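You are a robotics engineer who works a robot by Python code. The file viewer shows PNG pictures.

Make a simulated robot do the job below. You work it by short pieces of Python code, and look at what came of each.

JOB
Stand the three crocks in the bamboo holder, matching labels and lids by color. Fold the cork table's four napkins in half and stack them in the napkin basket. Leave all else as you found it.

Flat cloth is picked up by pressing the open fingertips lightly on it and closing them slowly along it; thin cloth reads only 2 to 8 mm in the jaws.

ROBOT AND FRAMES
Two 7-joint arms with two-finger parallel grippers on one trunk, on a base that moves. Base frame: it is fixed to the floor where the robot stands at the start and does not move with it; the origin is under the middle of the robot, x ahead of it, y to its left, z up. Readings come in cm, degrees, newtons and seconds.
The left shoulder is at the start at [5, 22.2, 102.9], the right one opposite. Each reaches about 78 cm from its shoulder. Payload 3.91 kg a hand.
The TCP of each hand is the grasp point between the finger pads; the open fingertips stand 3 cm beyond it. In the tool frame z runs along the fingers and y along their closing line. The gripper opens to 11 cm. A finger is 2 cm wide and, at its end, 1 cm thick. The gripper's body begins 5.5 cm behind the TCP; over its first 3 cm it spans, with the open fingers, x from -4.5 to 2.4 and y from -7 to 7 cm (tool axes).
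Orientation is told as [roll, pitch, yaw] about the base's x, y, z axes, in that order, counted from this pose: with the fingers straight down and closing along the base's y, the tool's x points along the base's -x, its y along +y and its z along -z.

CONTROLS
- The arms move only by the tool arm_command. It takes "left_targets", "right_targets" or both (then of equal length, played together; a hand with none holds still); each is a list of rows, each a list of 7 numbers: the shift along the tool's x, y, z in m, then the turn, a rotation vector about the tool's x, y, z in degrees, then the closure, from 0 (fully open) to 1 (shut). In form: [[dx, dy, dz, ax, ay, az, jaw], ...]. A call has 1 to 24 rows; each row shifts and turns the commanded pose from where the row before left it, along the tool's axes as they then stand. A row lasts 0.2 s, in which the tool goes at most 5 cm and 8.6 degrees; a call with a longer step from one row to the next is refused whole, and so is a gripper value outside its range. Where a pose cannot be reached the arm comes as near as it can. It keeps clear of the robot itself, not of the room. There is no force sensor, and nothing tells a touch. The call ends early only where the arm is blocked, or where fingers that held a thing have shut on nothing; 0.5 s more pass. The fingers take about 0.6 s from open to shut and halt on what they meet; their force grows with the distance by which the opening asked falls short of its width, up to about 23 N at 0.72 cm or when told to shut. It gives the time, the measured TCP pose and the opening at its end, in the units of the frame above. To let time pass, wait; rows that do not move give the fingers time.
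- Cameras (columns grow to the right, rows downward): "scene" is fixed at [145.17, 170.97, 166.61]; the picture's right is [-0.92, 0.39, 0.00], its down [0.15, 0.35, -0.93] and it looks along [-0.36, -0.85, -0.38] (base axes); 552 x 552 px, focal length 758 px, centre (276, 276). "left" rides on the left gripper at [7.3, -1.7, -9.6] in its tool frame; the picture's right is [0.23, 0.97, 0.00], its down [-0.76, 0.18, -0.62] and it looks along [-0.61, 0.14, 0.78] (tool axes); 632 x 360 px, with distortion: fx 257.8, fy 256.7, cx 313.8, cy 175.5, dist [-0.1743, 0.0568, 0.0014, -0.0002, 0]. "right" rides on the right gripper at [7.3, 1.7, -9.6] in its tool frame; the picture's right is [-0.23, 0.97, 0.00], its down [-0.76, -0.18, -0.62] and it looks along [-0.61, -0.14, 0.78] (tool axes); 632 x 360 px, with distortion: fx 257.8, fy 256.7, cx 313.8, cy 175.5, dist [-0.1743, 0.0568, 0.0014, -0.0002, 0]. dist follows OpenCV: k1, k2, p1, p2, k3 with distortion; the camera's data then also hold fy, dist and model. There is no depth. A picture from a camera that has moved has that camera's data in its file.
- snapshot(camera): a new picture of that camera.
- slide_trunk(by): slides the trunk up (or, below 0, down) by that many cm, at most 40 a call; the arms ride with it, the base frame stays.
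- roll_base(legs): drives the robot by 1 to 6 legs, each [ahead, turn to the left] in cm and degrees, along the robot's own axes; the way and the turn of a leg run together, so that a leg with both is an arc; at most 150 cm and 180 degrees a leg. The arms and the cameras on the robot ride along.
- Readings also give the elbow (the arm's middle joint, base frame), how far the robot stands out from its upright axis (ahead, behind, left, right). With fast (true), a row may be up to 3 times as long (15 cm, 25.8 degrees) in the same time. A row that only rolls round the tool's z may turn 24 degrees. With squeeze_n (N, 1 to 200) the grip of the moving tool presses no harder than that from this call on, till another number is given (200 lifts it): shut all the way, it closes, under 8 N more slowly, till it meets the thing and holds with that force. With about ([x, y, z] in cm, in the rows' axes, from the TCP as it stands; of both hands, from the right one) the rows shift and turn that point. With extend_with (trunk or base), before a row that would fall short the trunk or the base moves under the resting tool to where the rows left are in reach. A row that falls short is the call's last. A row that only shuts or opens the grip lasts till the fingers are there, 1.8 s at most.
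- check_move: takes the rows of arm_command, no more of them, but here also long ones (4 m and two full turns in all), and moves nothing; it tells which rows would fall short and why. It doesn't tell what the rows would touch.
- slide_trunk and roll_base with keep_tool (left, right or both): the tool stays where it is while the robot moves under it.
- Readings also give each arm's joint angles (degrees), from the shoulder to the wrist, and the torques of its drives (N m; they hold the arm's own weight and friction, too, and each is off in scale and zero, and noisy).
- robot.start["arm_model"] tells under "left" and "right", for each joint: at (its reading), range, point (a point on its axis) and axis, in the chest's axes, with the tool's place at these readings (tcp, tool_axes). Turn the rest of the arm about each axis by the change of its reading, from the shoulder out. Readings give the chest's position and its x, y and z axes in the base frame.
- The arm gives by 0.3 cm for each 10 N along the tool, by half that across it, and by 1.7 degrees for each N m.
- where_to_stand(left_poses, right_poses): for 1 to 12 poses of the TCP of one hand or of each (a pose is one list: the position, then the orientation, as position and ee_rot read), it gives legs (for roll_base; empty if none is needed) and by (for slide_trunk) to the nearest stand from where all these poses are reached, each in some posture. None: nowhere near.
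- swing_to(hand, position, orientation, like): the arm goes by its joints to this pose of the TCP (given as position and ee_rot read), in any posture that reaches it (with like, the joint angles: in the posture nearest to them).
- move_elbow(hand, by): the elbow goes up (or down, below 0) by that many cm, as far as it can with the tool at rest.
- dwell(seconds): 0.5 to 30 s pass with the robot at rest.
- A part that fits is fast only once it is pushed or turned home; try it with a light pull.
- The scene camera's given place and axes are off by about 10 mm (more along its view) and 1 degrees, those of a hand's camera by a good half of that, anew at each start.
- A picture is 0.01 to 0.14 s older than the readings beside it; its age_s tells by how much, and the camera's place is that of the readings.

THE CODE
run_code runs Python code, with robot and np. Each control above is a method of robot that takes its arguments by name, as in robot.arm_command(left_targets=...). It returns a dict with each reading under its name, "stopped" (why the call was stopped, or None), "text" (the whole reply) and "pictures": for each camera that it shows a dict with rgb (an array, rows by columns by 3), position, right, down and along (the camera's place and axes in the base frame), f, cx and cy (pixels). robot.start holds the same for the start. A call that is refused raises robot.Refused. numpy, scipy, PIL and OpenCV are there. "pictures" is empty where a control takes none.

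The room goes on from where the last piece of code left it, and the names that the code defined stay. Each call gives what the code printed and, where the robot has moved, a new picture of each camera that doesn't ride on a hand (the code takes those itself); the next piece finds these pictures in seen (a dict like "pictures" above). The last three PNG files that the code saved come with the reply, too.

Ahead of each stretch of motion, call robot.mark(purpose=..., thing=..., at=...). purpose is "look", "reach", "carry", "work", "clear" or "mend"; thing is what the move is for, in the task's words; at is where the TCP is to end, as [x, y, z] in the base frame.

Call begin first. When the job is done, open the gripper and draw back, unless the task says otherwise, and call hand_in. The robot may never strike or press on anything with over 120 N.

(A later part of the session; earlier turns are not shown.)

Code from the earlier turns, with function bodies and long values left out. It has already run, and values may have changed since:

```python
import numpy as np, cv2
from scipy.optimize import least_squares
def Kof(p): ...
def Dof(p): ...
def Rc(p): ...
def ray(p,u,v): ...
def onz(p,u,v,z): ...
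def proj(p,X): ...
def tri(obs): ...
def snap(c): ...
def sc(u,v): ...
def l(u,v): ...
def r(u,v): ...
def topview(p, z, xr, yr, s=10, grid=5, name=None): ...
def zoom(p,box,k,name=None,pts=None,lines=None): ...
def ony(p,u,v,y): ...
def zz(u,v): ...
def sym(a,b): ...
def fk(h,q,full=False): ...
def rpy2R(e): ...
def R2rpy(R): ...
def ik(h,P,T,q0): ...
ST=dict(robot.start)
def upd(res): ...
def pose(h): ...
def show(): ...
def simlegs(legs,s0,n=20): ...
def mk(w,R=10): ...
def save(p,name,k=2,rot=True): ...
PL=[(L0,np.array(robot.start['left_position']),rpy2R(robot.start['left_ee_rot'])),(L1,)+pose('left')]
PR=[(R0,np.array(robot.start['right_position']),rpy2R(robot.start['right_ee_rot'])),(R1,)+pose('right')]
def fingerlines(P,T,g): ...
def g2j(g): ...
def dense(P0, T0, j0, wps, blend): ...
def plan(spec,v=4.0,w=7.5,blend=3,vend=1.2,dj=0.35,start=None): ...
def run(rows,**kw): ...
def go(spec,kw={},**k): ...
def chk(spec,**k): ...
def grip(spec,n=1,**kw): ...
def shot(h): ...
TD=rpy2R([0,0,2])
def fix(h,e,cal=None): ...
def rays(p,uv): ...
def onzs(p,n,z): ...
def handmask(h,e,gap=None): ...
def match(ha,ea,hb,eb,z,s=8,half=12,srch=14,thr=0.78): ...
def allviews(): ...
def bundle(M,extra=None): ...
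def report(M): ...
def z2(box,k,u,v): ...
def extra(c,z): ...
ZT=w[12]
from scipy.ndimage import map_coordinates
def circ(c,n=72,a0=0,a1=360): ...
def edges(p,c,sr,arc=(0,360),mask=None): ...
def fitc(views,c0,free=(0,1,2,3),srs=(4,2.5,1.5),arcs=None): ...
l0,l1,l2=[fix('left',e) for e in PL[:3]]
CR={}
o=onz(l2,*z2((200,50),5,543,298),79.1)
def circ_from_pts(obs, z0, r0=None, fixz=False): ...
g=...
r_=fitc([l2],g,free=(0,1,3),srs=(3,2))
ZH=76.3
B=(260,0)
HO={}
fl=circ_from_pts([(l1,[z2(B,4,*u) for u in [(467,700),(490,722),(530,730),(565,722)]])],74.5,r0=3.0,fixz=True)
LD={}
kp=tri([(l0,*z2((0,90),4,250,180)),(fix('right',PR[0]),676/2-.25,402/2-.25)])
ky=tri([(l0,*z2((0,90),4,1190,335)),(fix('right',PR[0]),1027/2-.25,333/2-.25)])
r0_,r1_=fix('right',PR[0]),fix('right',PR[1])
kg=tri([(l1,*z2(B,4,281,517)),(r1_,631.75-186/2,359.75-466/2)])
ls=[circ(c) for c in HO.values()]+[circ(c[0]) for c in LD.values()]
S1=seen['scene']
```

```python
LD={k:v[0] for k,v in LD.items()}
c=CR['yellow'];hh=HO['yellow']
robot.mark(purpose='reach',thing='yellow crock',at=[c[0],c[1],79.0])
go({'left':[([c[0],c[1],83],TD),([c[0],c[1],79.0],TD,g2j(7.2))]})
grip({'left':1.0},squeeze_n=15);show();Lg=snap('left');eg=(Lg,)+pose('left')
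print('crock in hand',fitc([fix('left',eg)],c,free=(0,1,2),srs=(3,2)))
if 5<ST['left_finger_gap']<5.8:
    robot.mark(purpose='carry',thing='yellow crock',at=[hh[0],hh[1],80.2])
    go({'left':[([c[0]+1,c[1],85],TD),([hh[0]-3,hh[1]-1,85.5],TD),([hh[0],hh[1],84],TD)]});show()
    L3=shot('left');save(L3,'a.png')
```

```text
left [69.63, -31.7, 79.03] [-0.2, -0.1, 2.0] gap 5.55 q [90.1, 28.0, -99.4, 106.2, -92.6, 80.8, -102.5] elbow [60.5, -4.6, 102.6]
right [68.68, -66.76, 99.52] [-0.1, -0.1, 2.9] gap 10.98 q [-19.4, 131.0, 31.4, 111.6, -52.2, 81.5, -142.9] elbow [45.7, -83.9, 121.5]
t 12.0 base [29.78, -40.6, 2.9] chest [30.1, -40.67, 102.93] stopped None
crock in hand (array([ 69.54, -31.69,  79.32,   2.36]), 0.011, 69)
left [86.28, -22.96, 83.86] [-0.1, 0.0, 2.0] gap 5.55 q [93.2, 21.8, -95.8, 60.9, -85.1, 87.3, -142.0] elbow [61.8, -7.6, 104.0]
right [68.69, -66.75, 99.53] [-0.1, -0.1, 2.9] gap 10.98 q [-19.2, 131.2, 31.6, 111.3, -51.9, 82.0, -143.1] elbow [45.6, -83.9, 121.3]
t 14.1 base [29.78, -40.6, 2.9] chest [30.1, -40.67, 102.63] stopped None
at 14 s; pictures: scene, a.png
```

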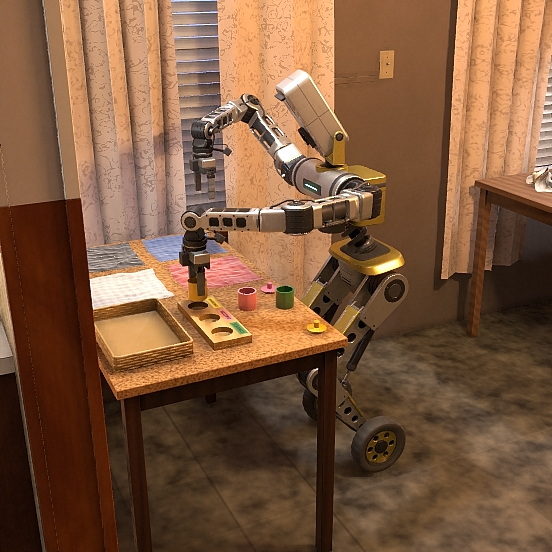

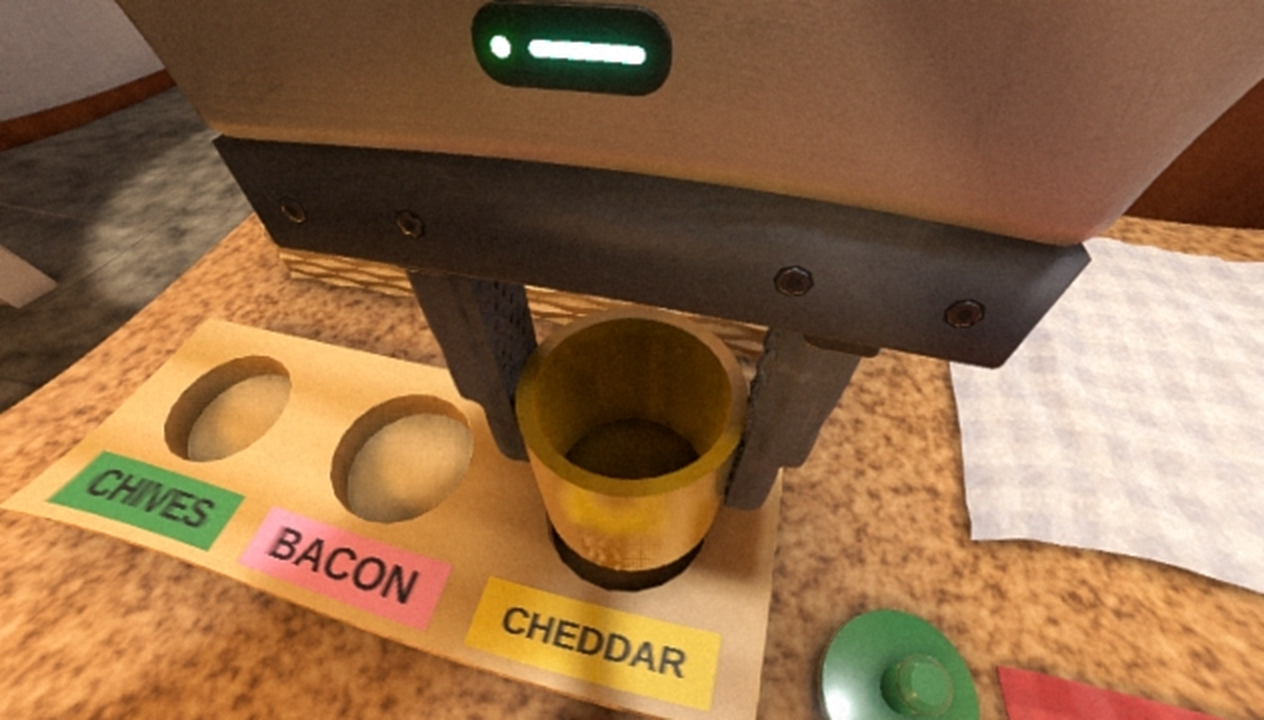

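```python
l3=fix('left',PL[3]);P,T=pose('left')
ch=fitc([l3],[P[0],P[1],P[2]+.25,2.37],free=(0,1,2),srs=(3,2));print('crock',ch,ch[0][:3]-P)
for k in('green','pink'):
    r_=fitc([l3,l1],HO[k],srs=(2.5,1.5));print(k,r_);HO[k]=r_[0]
yy=HO['yellow'].copy();yy[2:]=(HO['green'][2:]+HO['pink'][2:])/2
r_=fitc([l3,l1],yy,free=(0,1),srs=(2.5,1.5),arcs=[(130,230),(180,360)]);print('yellow',r_,'extrap',2*HO['pink']-HO['green']);HO['yellow']=r_[0]
for k in('green','pink'): print('floor',k,fitc([l3],[*HO[k][:2],74.9,HO[k][3]],free=(2,),srs=(3,2),arcs=[(-10,100)]))
ls=[circ(c) for c in HO.values()]+[circ(ch[0]),circ([*ch[0][:2],ch[0][2]-5.55,2.75])]+[circ([*HO[k][:2],74.9,HO[k][3]],a0=-10,a1=100) for k in('green','pink')]
zoom(l3,(220,30,600,230),4,'a.png',lines=ls);
```

```text
crock (array([ 86.23, -22.95,  84.13,   2.37]), 0.012, 68) [-0.05  0.01  0.27]
green (array([85.78, -3.66, 76.03,  2.99]), 0.023, 144)
pink (array([ 86.15, -13.16,  75.97,   3.  ]), 0.016, 118)
yellow (array([ 86.47, -22.72,  76.  ,   2.99]), 0.015, 128) extrap [ 86.51 -22.66  75.91   3.02]
floor green (array([85.78, -3.66, 77.01,  2.99]), 0.083, 10)
floor pink (array([ 86.15, -13.16,  74.41,   3.  ]), 0.017, 72)
at 14 s; pictures: a.png
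```

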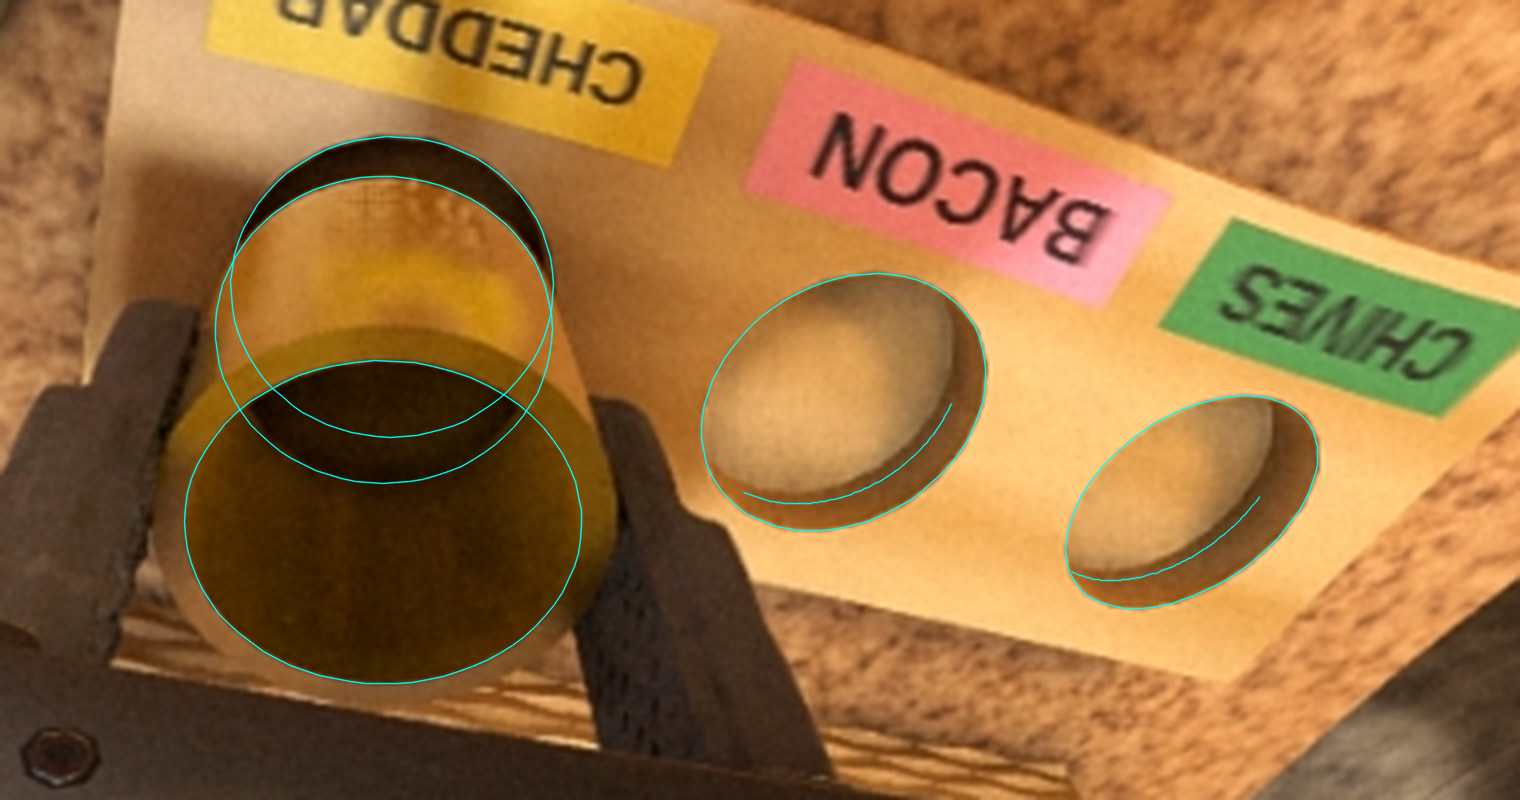

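```python
hh=HO['yellow']
go({'left':[([hh[0]+.05,hh[1],82.3],TD),([hh[0]+.05,hh[1],79.72],TD)]},v=2.0,vend=0.7,blend=1);show()
e=(snap('left'),)+pose('left');P,T=pose('left');ch=fitc([fix('left',e)],[P[0],P[1],P[2]+.25,2.37],free=(0,1,2),srs=(3,2));print('crock',ch,ch[0][:3]-P)
ok=abs(ch[0][2]-79.97)<0.3
if ok:
    robot.mark(purpose='clear',thing='yellow crock',at=[hh[0],hh[1],85])
    grip({'left':g2j(7.4)})
    c=CR['pink']
    robot.mark(purpose='reach',thing='pink crock',at=[c[0],c[1],79.0])
    go({'left':[([hh[0],hh[1],85.8],TD),([c[0],c[1],85.5],TD),([c[0],c[1],79.0],TD)]},blend=2.2);show()
    L4=shot('left');save(L4,'a.png');P,T=pose('left')
    print(fitc([fix('left',PL[-1])],c,free=(0,1,2),srs=(3,2)))
```

```text
left [86.54, -22.77, 79.83] [-0.2, -0.1, 2.0] gap 5.55 q [89.2, 21.2, -96.9, 59.3, -86.9, 83.3, -142.9] elbow [61.9, -7.9, 102.0]
right [68.68, -66.76, 99.53] [-0.1, -0.1, 2.9] gap 10.98 q [-19.2, 131.2, 31.6, 111.3, -51.9, 82.0, -143.1] elbow [45.6, -83.9, 121.3]
t 15.2 base [29.78, -40.6, 2.9] chest [30.1, -40.67, 102.63] stopped None
crock (array([ 86.48, -22.77,  80.1 ,   2.37]), 0.013, 64) [-0.06  0.    0.27]
left [71.84, -20.43, 78.88] [-0.1, -0.3, 1.9] gap 7.45 q [89.5, 45.7, -99.2, 106.7, -93.3, 80.8, -119.6] elbow [55.2, 2.8, 102.5]
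right [68.68, -66.76, 99.53] [-0.1, -0.1, 2.9] gap 10.98 q [-19.4, 131.0, 31.4, 111.7, -52.3, 81.5, -142.9] elbow [45.7, -83.9, 121.6]
t 18.0 base [29.78, -40.6, 2.9] chest [30.09, -40.67, 102.98] stopped None
(array([ 71.86, -20.39,  79.28,   2.37]), 0.003, 72)
at 18 s; pictures: scene, a.png
```

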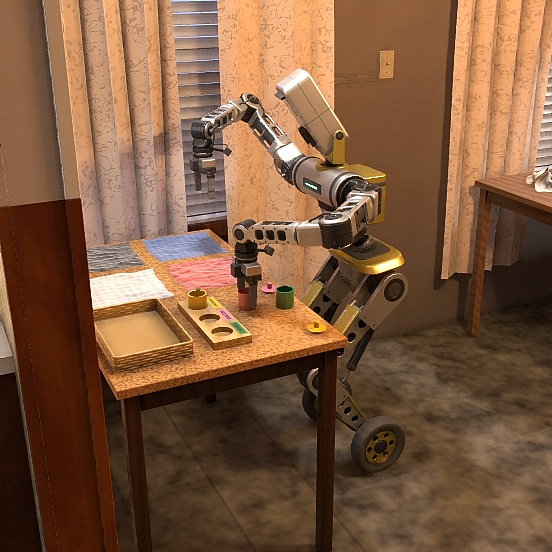

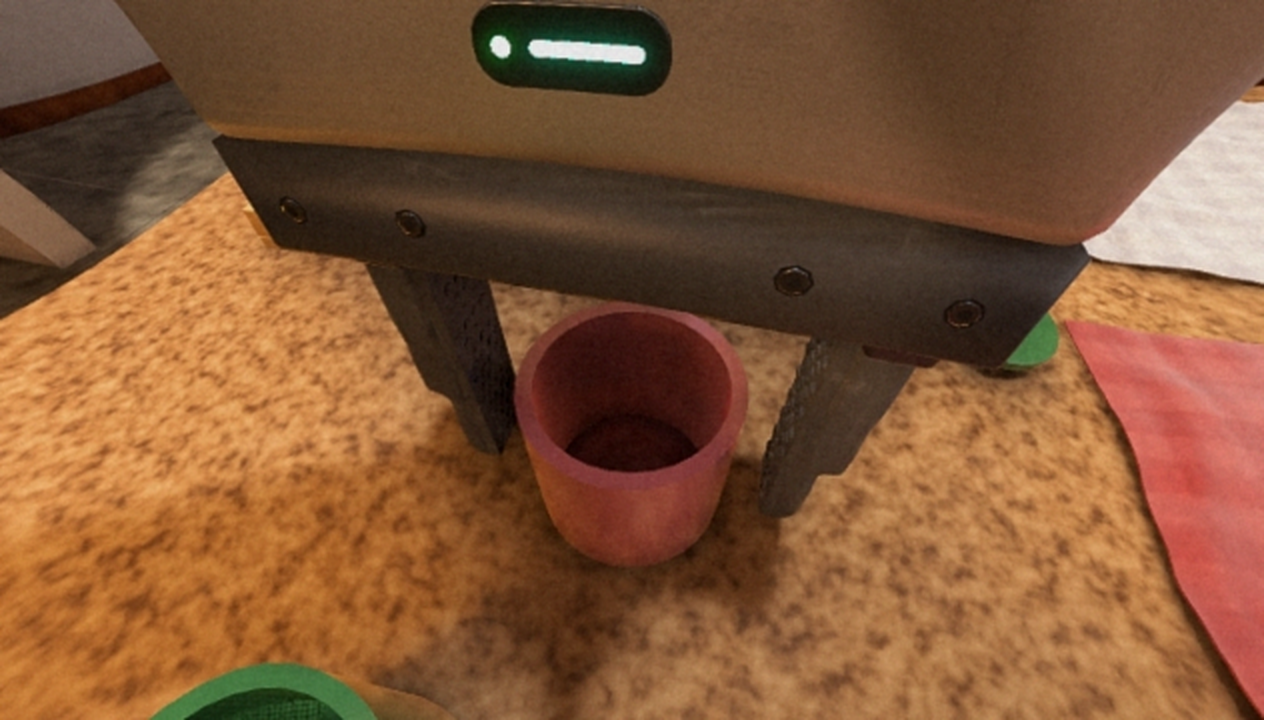

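```python
def inhand(h='left',dz=.3,r=2.37):
    e=(snap(h),)+pose(h);P,T=pose(h);ch=fitc([fix(h,e)],[P[0],P[1],P[2]+dz,r],free=(0,1,2),srs=(3,2));print('held',ch,ch[0][:3]-P);return ch[0][:3]-P,e
grip({'left':1.0});print(ST['left_finger_gap']);off,e=inhand(dz=.4);zg=pose('left')[0][2]
hh=HO['pink'];P,T=pose('left')
robot.mark(purpose='carry',thing='pink crock',at=[hh[0],hh[1],zg+.7])
go({'left':[([P[0]+.5,P[1],84],TD),([hh[0]-3,hh[1]-1,84.2],TD),([hh[0]-off[0],hh[1]-off[1],82.3],TD)]});show()
L5=shot('left');off,e=inhand(dz=.4);l5=fix('left',PL[-1])
print('hole',fitc([l5],hh,free=(0,1),srs=(1.5,1.),arcs=[(150,215)]))
print('yellow crock',fitc([l5],[*HO['yellow'][:2],79.97,2.37],free=(0,1,2),srs=(3,2)))
save(L5,'a.png')
```

```text
5.51
held (array([ 71.86, -20.43,  79.3 ,   2.37]), 0.006, 72) [ 0.02 -0.    0.42]
left [86.19, -13.14, 82.25] [0.1, 0.2, 1.9] gap 5.51 q [91.2, 32.3, -96.1, 60.8, -86.4, 86.0, -152.7] elbow [59.4, -2.7, 103.3]
right [68.69, -66.75, 99.52] [-0.1, -0.1, 2.9] gap 10.98 q [-19.3, 131.1, 31.3, 111.6, -52.1, 81.5, -143.0] elbow [45.6, -83.9, 121.6]
t 21.2 base [29.78, -40.6, 2.9] chest [30.11, -40.66, 102.92] stopped None
held (array([ 86.25, -13.13,  82.64,   2.37]), 0.014, 71) [0.06 0.01 0.39]
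hole (array([ 86.18, -13.25,  75.97,   3.  ]), 0.01, 72)
yellow crock (array([ 86.48, -22.69,  80.12,   2.37]), 0.007, 72)
at 21 s; pictures: scene, a.png
```

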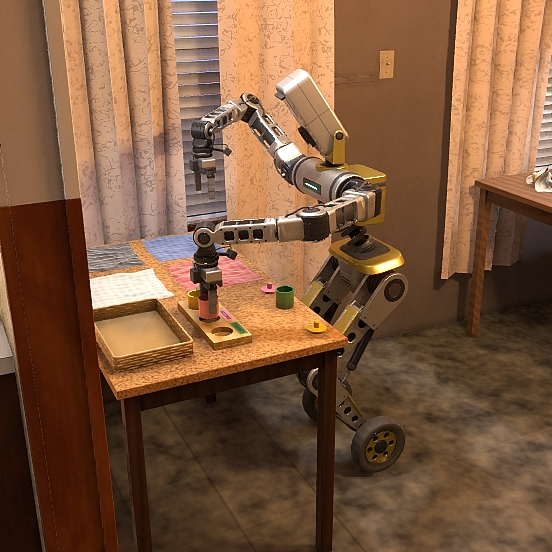

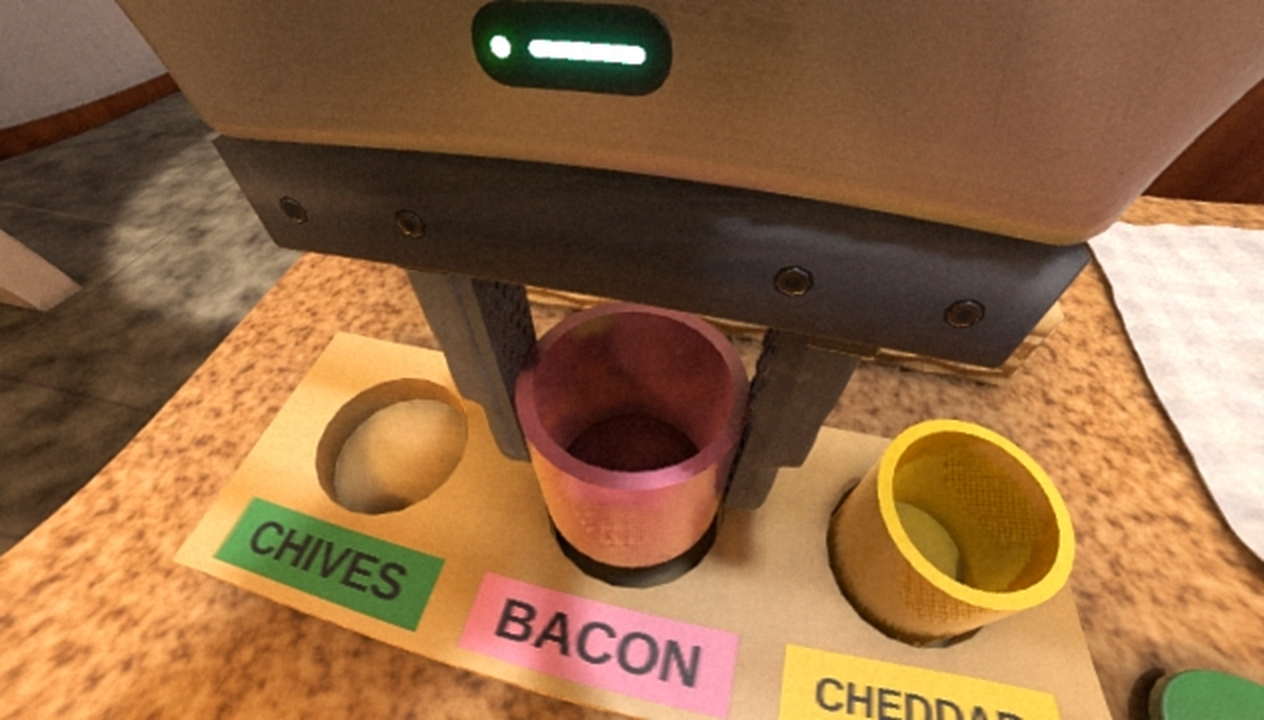

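```python
go({'left':[([86.13,-13.21,79.7],TD)]},v=2.0,vend=0.7);print(ST['left_position']);off,e=inhand(dz=.4)
if abs(pose('left')[0][2]+off[2]-80.1)<0.25:
    robot.mark(purpose='clear',thing='pink crock',at=[86.13,-13.21,85.8])
    grip({'left':g2j(7.4)})
    c=CR['green']
    robot.mark(purpose='reach',thing='green crock',at=[c[0],c[1],79.0])
    go({'left':[([86.13,-13.21,85.8],TD),([c[0],c[1],85.5],TD),([c[0],c[1],79.0],TD)]},blend=2.2);show()
    L6=shot('left');save(L6,'a.png');off,e=inhand()
```

```text
[86.11, -13.21, 79.77]
held (array([ 86.12, -13.21,  80.21,   2.37]), 0.011, 71) [0.01 0.   0.44]
left [61.25, -16.93, 79.0] [0.1, 0.3, 1.9] gap 7.41 q [90.3, 63.0, -101.7, 131.2, -97.3, 81.5, -112.3] elbow [47.9, 8.2, 102.6]
right [68.68, -66.76, 99.53] [-0.1, -0.1, 2.9] gap 10.98 q [-19.3, 131.1, 31.3, 111.7, -52.2, 81.4, -143.0] elbow [45.6, -83.9, 121.6]
t 25.3 base [29.78, -40.6, 2.9] chest [30.1, -40.67, 102.96] stopped None
held (array([ 61.29, -16.88,  79.28,   2.37]), 0.009, 67) [0.04 0.05 0.28]
at 25 s; pictures: scene, a.png
```

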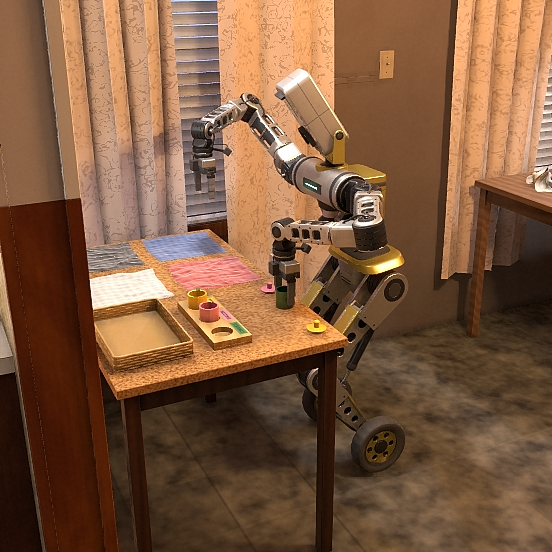

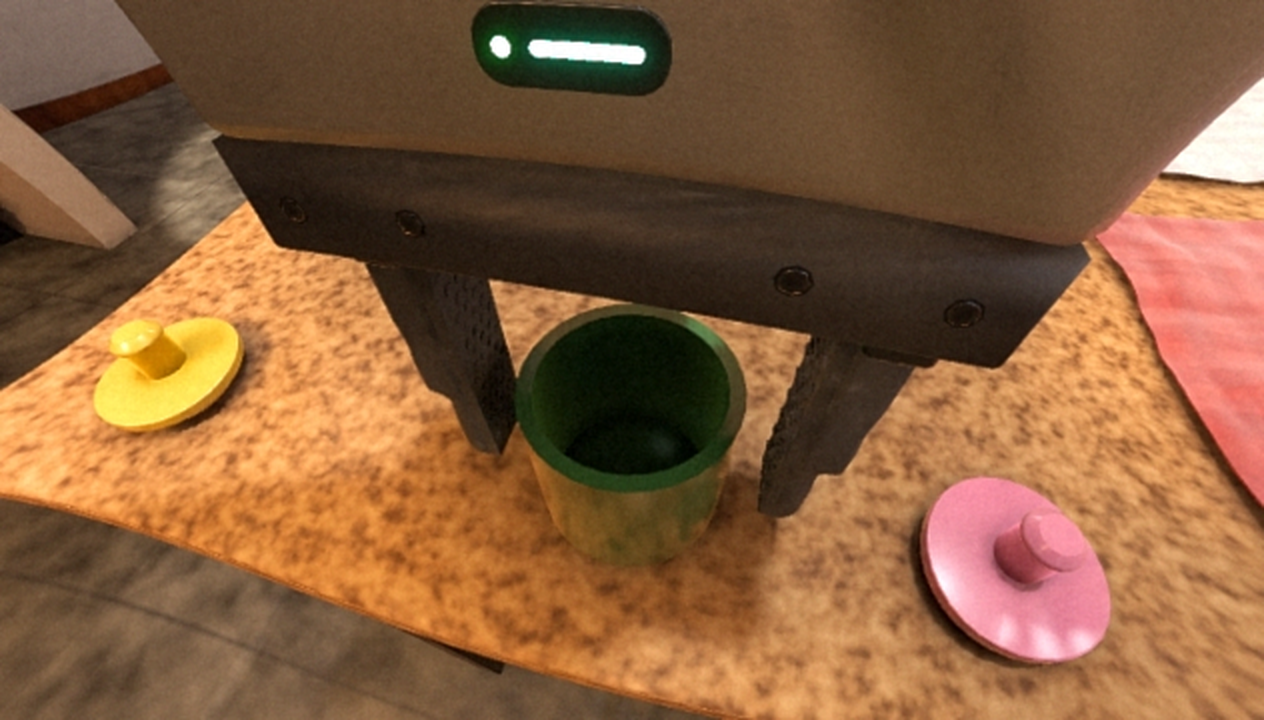

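```python
l6=fix('left',PL[-1])
for k in('pink','yellow'): print(k,fitc([l0,l6]+([l2] if k=='pink' else []),LD[k],srs=(2,1.2)))
grip({'left':1.0});print(ST['left_finger_gap']);off,e=inhand(dz=.3)
hh=HO['green'];P,T=pose('left')
robot.mark(purpose='carry',thing='green crock',at=[hh[0],hh[1],79.8])
go({'left':[([P[0]+1,P[1]+.5,83.5],TD),([hh[0]-5,hh[1]-1,84.2],TD),([hh[0]-off[0],hh[1]-off[1],82.4],TD)]});show()
L7=shot('left');off,e=inhand(dz=.3);l7=fix('left',PL[-1])
print('hole',fitc([l7],hh,free=(0,1),srs=(1.5,1.),arcs=[(150,215)]))
CI={}
for k in('yellow','pink'): r_=fitc([l7],[*HO[k][:2],80.1,2.37],free=(0,1,2),srs=(3,2));print(k,r_);CI[k]=r_[0]
save(L7,'a.png')
```

```text
pink (array([ 61.17, -28.86,  74.79,   2.78]), 0.014, 166)
yellow (array([60.17,  2.2 , 74.8 ,  2.78]), 0.021, 141)
5.59
held (array([ 61.28, -16.91,  79.28,   2.37]), 0.011, 68) [0.04 0.01 0.27]
left [85.73, -3.59, 82.47] [-0.1, -0.1, 1.9] gap 5.59 q [92.3, 39.8, -98.3, 55.0, -84.5, 85.3, -166.1] elbow [57.2, 0.5, 103.6]
right [68.68, -66.75, 99.55] [-0.1, -0.1, 2.9] gap 10.98 q [-19.3, 131.2, 31.3, 111.6, -52.1, 81.6, -143.0] elbow [45.6, -83.9, 121.5]
t 29.3 base [29.78, -40.6, 2.9] chest [30.1, -40.66, 102.88] stopped None
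held (array([85.76, -3.59, 82.79,  2.37]), 0.007, 68) [ 0.03 -0.    0.32]
hole (array([85.81, -3.79, 76.03,  2.99]), 0.012, 71)
yellow (array([ 86.57, -22.81,  80.01,   2.37]), 0.007, 16)
pink (array([ 86.14, -13.21,  80.11,   2.37]), 0.004, 72)
at 29 s; pictures: scene, a.png
```

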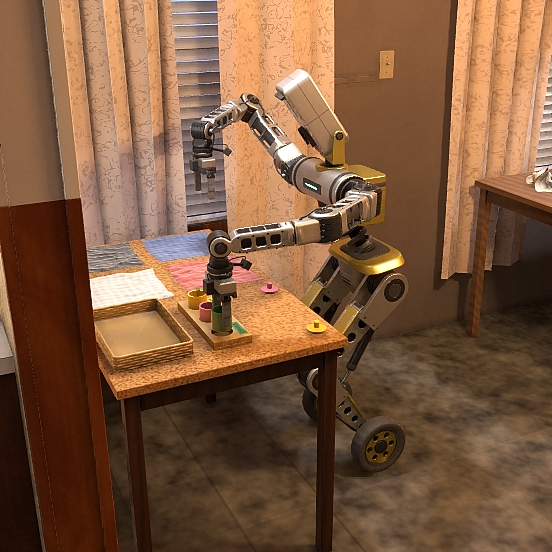

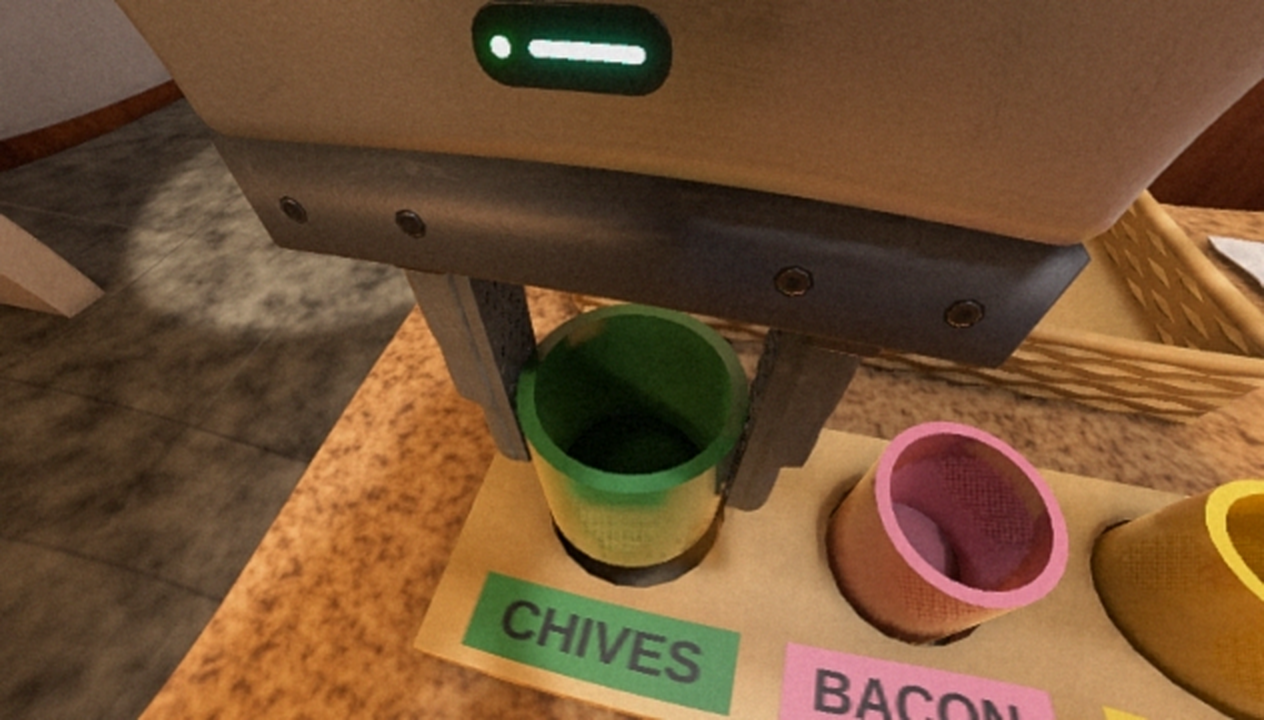

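```python
CI['yellow']=np.array([86.48,-22.69,80.12,2.37])
go({'left':[([85.77,-3.73,81.3],TD),([85.77,-3.73,79.8],TD)]},v=2.0,vend=0.7,blend=.5);print(ST['left_position']);off,e=inhand(dz=.3)
LD['yellow']=np.array([60.18,2.2,74.8,2.78]);LD['pink']=np.array([61.17,-28.86,74.79,2.78])
if abs(pose('left')[0][2]+off[2]-80.1)<0.25:
    robot.mark(purpose='clear',thing='green crock',at=[85.77,-3.73,85.8])
    grip({'left':g2j(7.4)})
    c=LD['yellow'];TY=rpy2R([0,0,10])
    sp={'left':[([85.77,-3.73,85.8],TD),([c[0]+3,c[1]-.5,83.5],TY,g2j(4)),([c[0],c[1],81],TY),([c[0],c[1],78.15],TY)]}
    chk(sp,blend=2.2)
    robot.mark(purpose='reach',thing='yellow lid',at=[c[0],c[1],78.15])
    go(sp,blend=2.2);show()
    L8=shot('left');save(L8,'a.png');print(fitc([fix('left',PL[-1])],c,free=(0,1,2),srs=(3,2)))
```

```text
[85.77, -3.78, 79.81]
held (array([85.81, -3.77, 80.11,  2.37]), 0.01, 69) [0.04 0.01 0.3 ]
11 rows every row is in reach
left [60.15, 2.25, 78.21] [0.0, 0.0, 10.0] gap 4.03 q [88.6, 92.1, -100.2, 117.7, -95.5, 79.7, -146.8] elbow [33.4, 11.6, 102.5]
right [68.67, -66.77, 99.53] [-0.1, -0.1, 2.9] gap 10.98 q [-19.3, 131.2, 31.3, 111.6, -52.1, 81.5, -143.0] elbow [45.6, -83.9, 121.6]
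t 33.4 base [29.78, -40.6, 2.9] chest [30.09, -40.68, 102.89] stopped None
(array([60.05,  2.13, 75.  ,  2.78]), 0.016, 53)
at 33 s; pictures: scene, a.png
```

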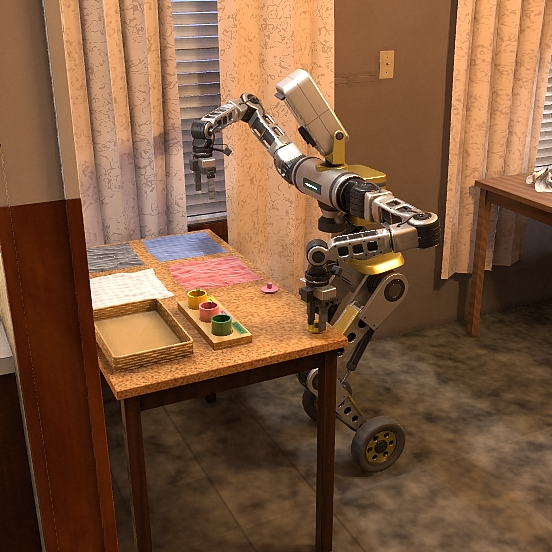

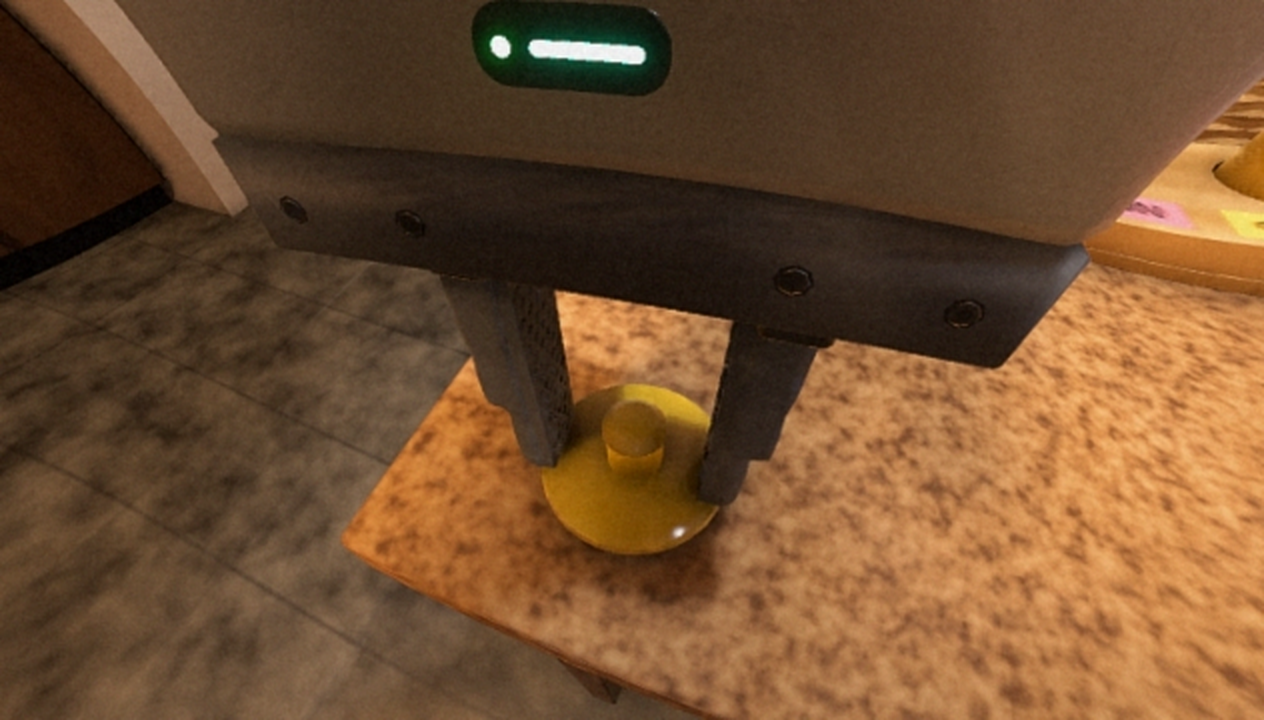

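```python
CI['green']=np.array([85.81,-3.76,80.11,2.37])
zoom(l6,(480,140,610,220),9,'b.png',lines=[circ([60.18,2.2,z,2.78],a0=150,a1=300) for z in (74.8,74.4,74.3)]+[circ([60.18,2.2,73.73,2.2],a0=150,a1=300)])
grip({'left':1.0});print(ST['left_finger_gap']);P,T=pose('left');c=CI['yellow']
def lidoff():
    e=(snap('left'),)+pose('left');P,T=pose('left');ch=fitc([fix('left',e)],[P[0],P[1],P[2]-3.4,2.78],free=(0,1,2),srs=(3,2,1.2));print('lid',ch,ch[0][:3]-P);return ch[0],e
lidoff()
robot.mark(purpose='carry',thing='yellow lid',at=[c[0],c[1],83.95])
go({'left':[([P[0]+2,P[1]-2,83],None),([c[0]-7,c[1]+4,87.5],TD),([c[0],c[1],86.5],TD)]},blend=4);show()
L9=shot('left');ld,e=lidoff();l9=fix('left',PL[-1])
zoom(l9,(230,50,530,200),5,'a.png',lines=[circ(ld),circ([*c[:3],2.75]),circ(c),circ(CI['pink']),circ(CI['green'])]);
for k in('pink','green'): print(k,fitc([l9],CI[k],free=(0,1),srs=(2,1.2)))
```

```text
1.67
lid (array([60.07,  2.16, 74.97,  2.78]), 0.022, 48) [-0.09 -0.08 -3.34]
left [86.5, -22.85, 86.21] [0.1, 0.0, 1.9] gap 1.67 q [95.2, 21.3, -95.5, 59.8, -84.1, 89.4, -142.8] elbow [61.8, -7.9, 105.3]
right [68.69, -66.76, 99.52] [-0.1, -0.1, 2.9] gap 10.98 q [-19.4, 131.1, 31.4, 111.7, -52.3, 81.5, -142.9] elbow [45.7, -83.9, 121.6]
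t 37.6 base [29.78, -40.6, 2.9] chest [30.1, -40.68, 102.97] stopped None
lid (array([ 86.37, -22.86,  82.84,   2.78]), 0.015, 47) [-0.13 -0.01 -3.37]
pink (array([ 86.11, -13.28,  80.11,   2.37]), 0.011, 72)
green (array([85.81, -3.88, 80.11,  2.37]), 0.013, 72)
at 38 s; pictures: scene, b.png, a.png
```

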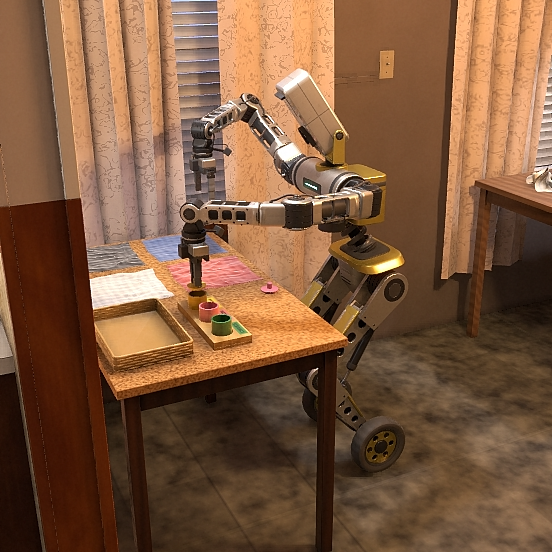

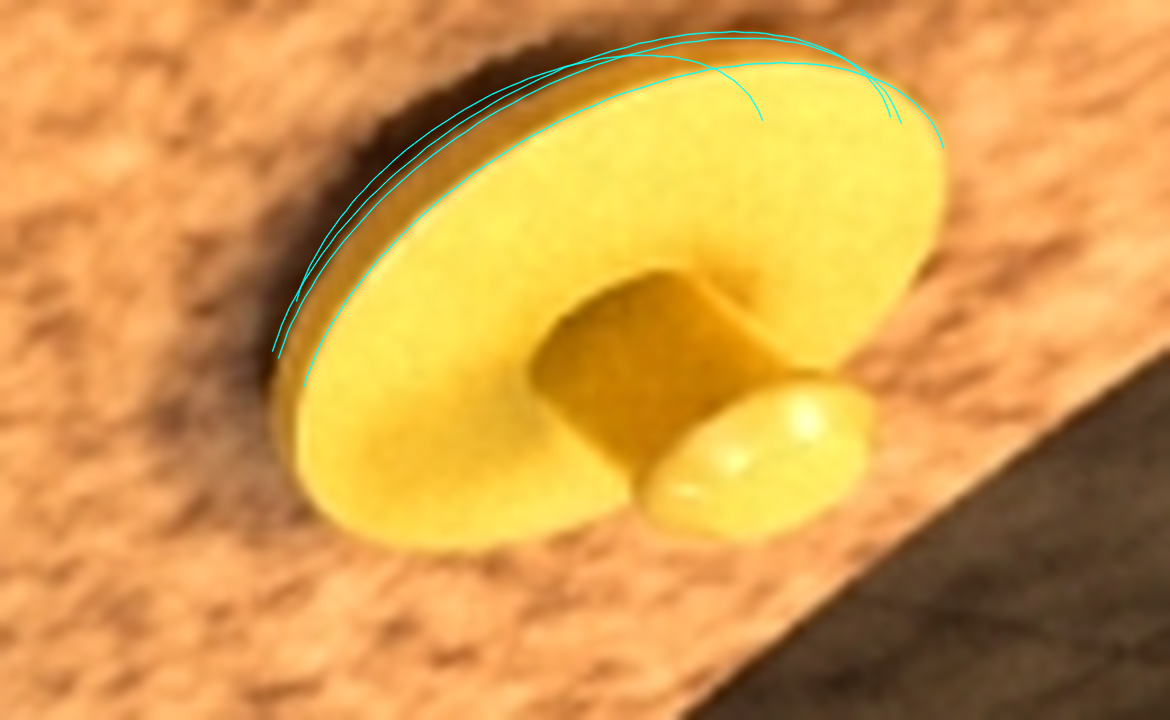

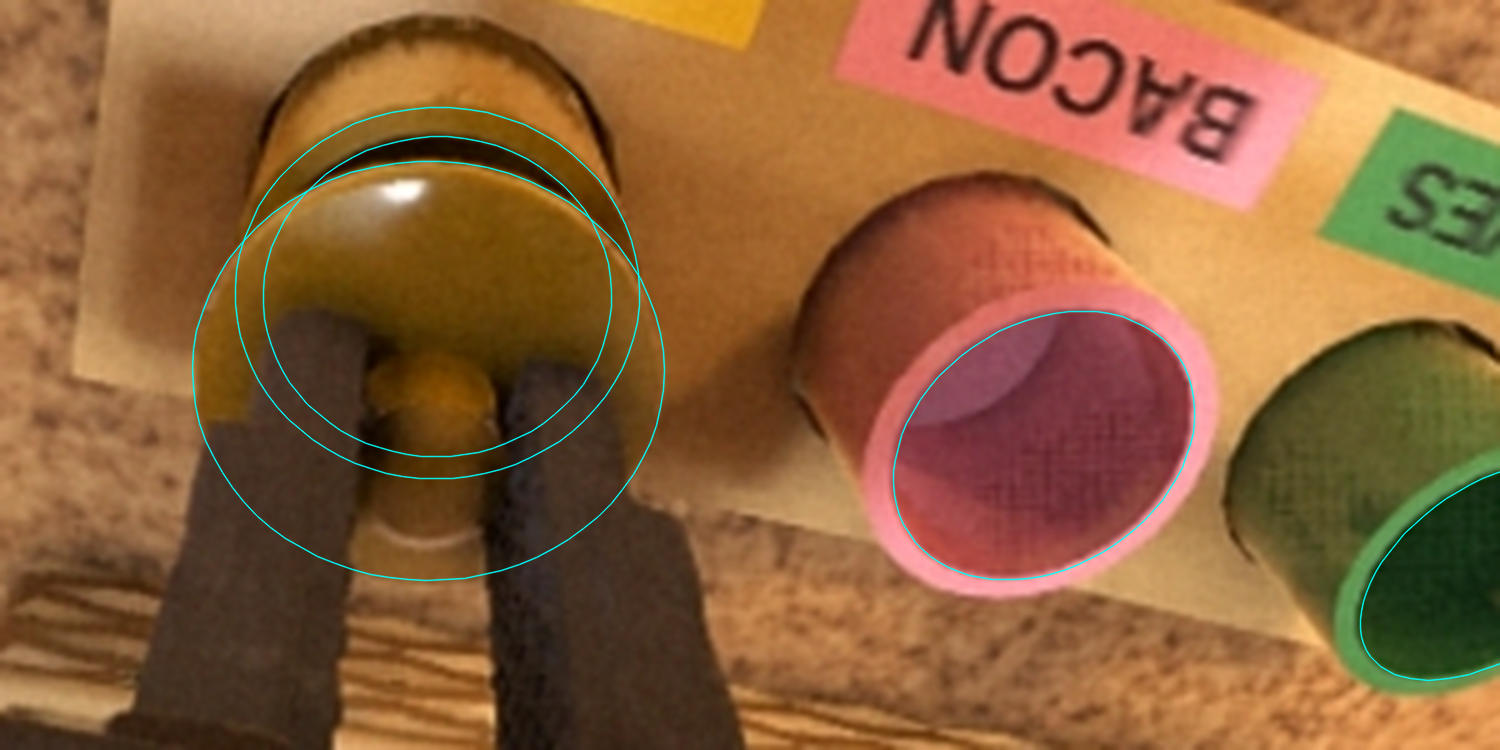

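```python
tq0=ST['left_joint torques']
go({'left':[([86.54,-22.72,85.1],TD),([86.54,-22.72,83.75],TD)]},v=1.2,vend=0.5,blend=.5);show();print(tq0,ST['left_joint torques'])
ld,e=lidoff();zoom(fix('left',e),(230,50,530,200),5,'a.png',lines=[circ(ld)]);
zoom(snap('scene'),(170,260,260,350),10,'b.png');
```

```text
left [86.49, -22.62, 83.91] [0.1, -0.1, 1.9] gap 1.67 q [93.0, 21.7, -96.2, 60.1, -85.2, 87.0, -142.8] elbow [61.8, -7.7, 104.2]
right [68.67, -66.76, 99.54] [-0.1, -0.1, 2.9] gap 10.98 q [-19.4, 131.0, 31.4, 111.7, -52.3, 81.5, -142.9] elbow [45.7, -83.9, 121.6]
t 38.7 base [29.78, -40.6, 2.9] chest [30.08, -40.67, 102.98] stopped None
[15.39, 0.34, 4.55, -0.57, -0.08, -0.05, -0.02] [13.9, -0.56, 3.97, -1.07, 0.02, 0.03, -0.01]
lid (array([ 86.46, -22.64,  80.44,   2.78]), 0.019, 37) [-0.03 -0.02 -3.47]
at 39 s; pictures: scene, a.png, b.png
```

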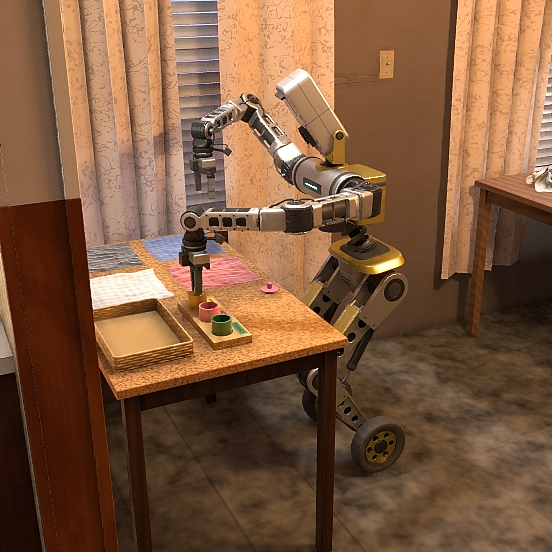

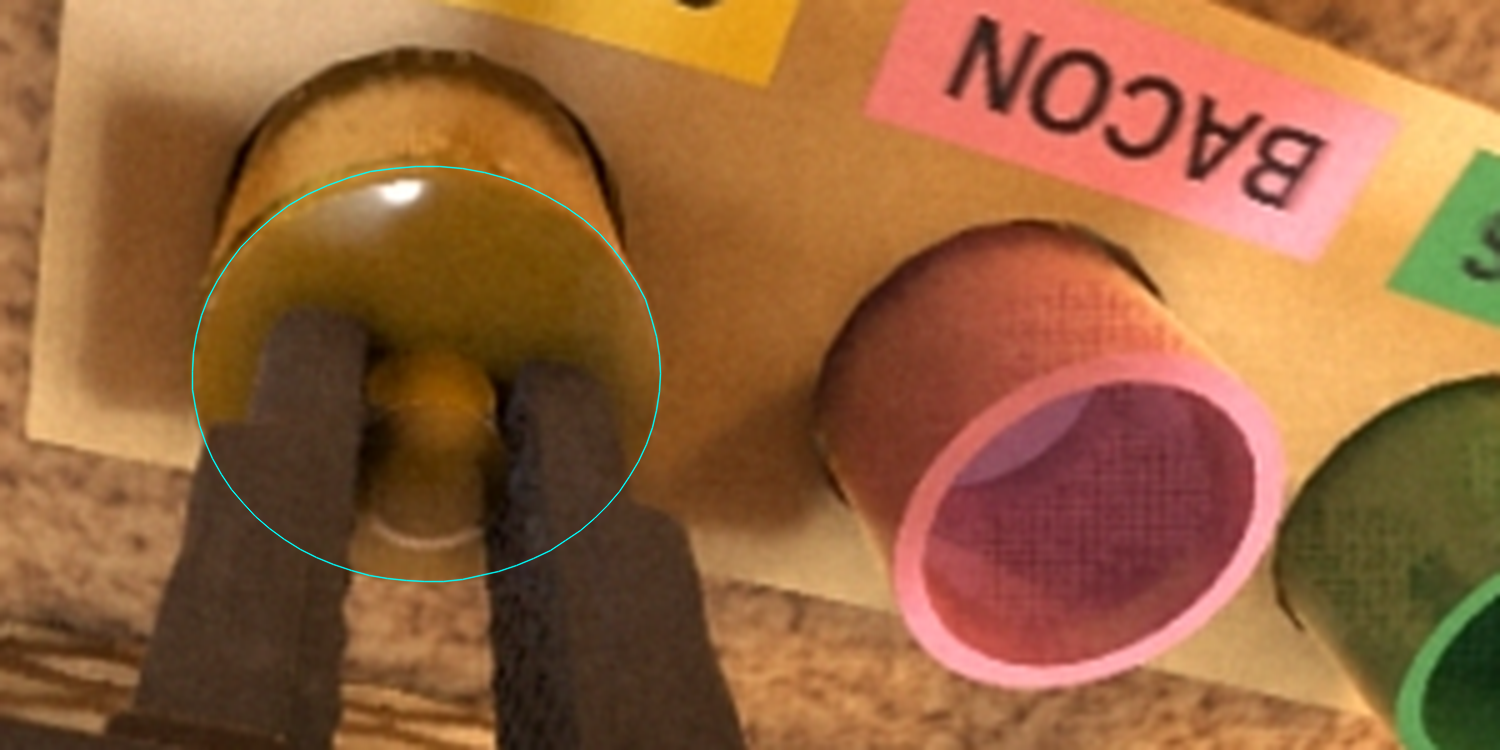

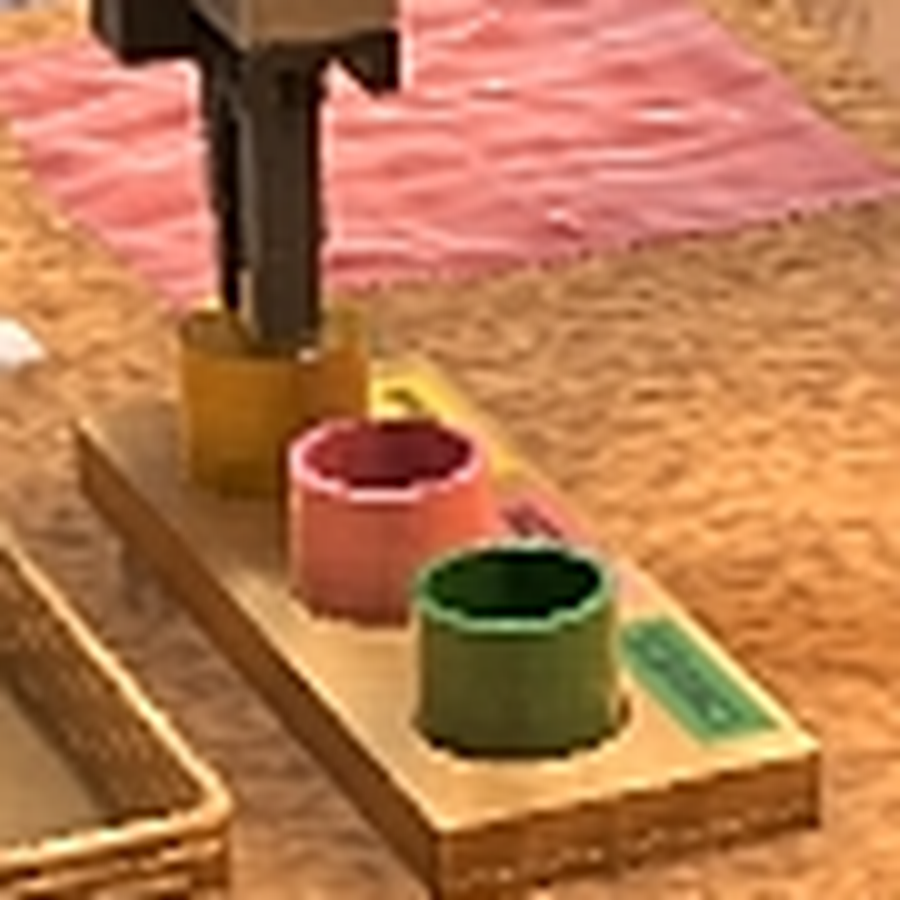

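```python
robot.mark(purpose='clear',thing='yellow lid',at=[86.5,-22.65,87])
grip({'left':g2j(3.8)})
c=LD['green']
robot.mark(purpose='reach',thing='green lid',at=[c[0],c[1],78.2])
go({'left':[([86.5,-22.65,87.5],TD),([c[0],c[1],86.5],TD),([c[0],c[1],78.2],TD)]},blend=2.2);show()
L10=shot('left');save(L10,'a.png');ld,e=lidoff()
```

```text
left [82.81, -33.5, 78.23] [-0.2, 0.3, 1.9] gap 3.8 q [87.5, 11.6, -97.6, 64.9, -88.5, 81.6, -127.6] elbow [63.2, -12.7, 101.4]
right [68.67, -66.76, 99.54] [-0.1, -0.1, 2.9] gap 10.98 q [-19.4, 131.0, 31.4, 111.7, -52.3, 81.5, -142.9] elbow [45.7, -83.9, 121.6]
t 41.2 base [29.78, -40.6, 2.9] chest [30.08, -40.67, 102.98] stopped None
lid (array([ 82.6 , -33.53,  75.09,   2.78]), 0.012, 47) [-0.21 -0.03 -3.14]
at 41 s; pictures: scene, a.png
```

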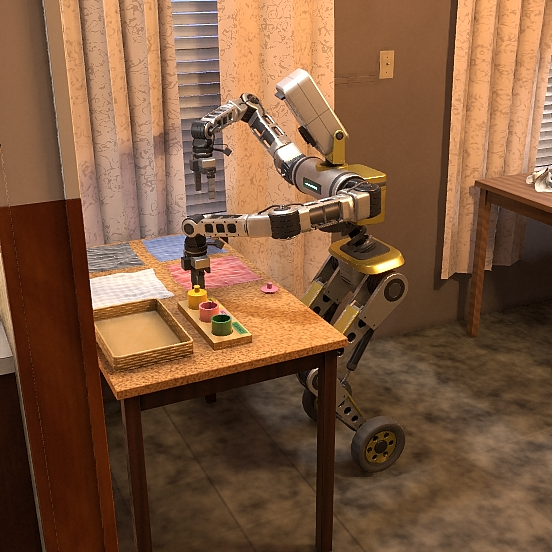

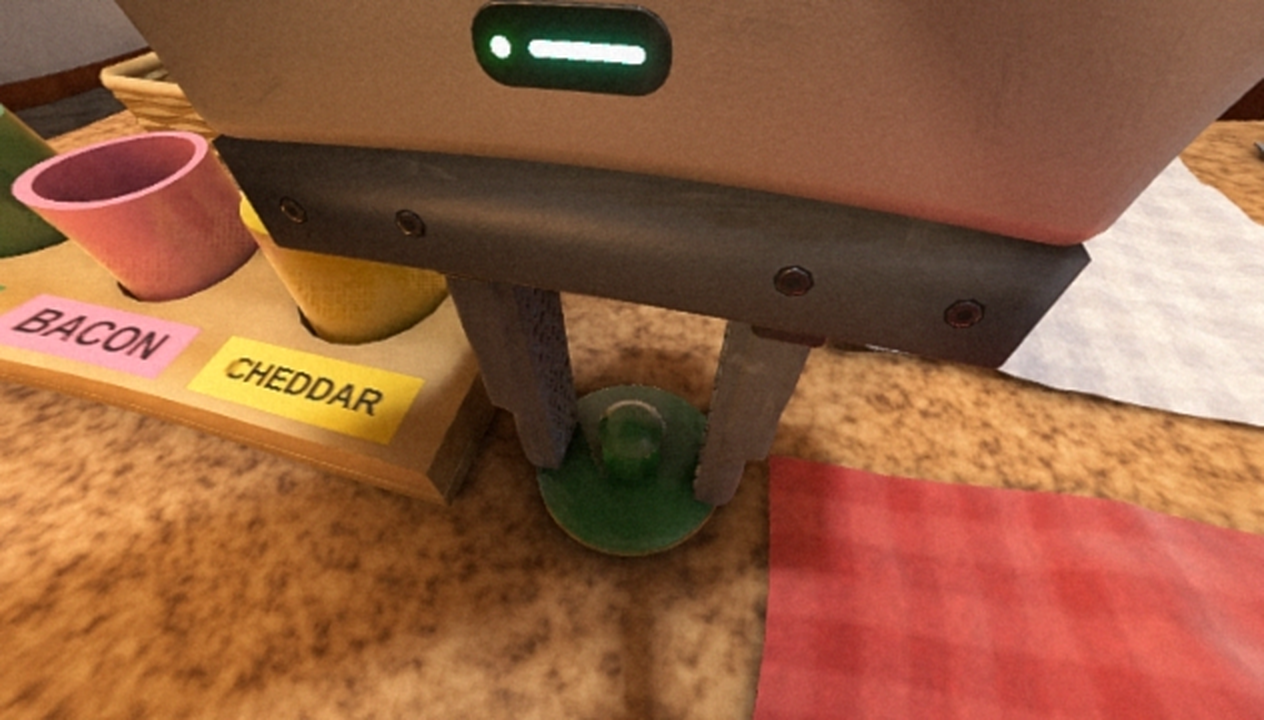

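```python
grip({'left':1.0});print(ST['left_finger_gap']);P,T=pose('left');c=CI['green'];TG=rpy2R([0,0,8])
robot.mark(purpose='carry',thing='green lid',at=[c[0],c[1],83.9])
go({'left':[([P[0]-1.5,P[1],88],None),([81.5,-12,88],TG),([c[0]+.05,c[1],86.2],TG)]},blend=4);show()
L11=shot('left');ld,e=lidoff();lq=fix('left',PL[-1])
print('crock',fitc([lq],c,free=(0,1),srs=(1.5,1.),arcs=[(160,215)]))
print('pink',fitc([lq],CI['pink'],free=(0,1),srs=(2,1.2)))
zoom(lq,(30,0,430,200),4,'a.png',lines=[circ(ld),circ([*c[:3],2.75]),circ(c),circ(CI['pink']),circ([86.48,-22.69,80.5,2.78])]);
```

```text
1.67
left [85.82, -3.66, 86.03] [-0.1, 0.2, 8.0] gap 1.67 q [95.4, 39.3, -96.8, 54.3, -84.5, 89.9, -160.2] elbow [57.3, 0.3, 105.0]
right [68.7, -66.75, 99.53] [-0.1, -0.1, 2.9] gap 10.98 q [-19.4, 131.1, 31.4, 111.6, -52.2, 81.5, -142.9] elbow [45.6, -83.9, 121.5]
t 45.3 base [29.78, -40.6, 2.9] chest [30.11, -40.66, 102.93] stopped None
lid (array([85.77, -3.67, 82.51,  2.78]), 0.015, 41) [-0.05 -0.01 -3.52]
crock (array([85.83, -3.76, 80.11,  2.37]), 0.015, 52)
pink (array([ 86.15, -13.19,  80.11,   2.37]), 0.011, 71)
at 45 s; pictures: scene, a.png
```

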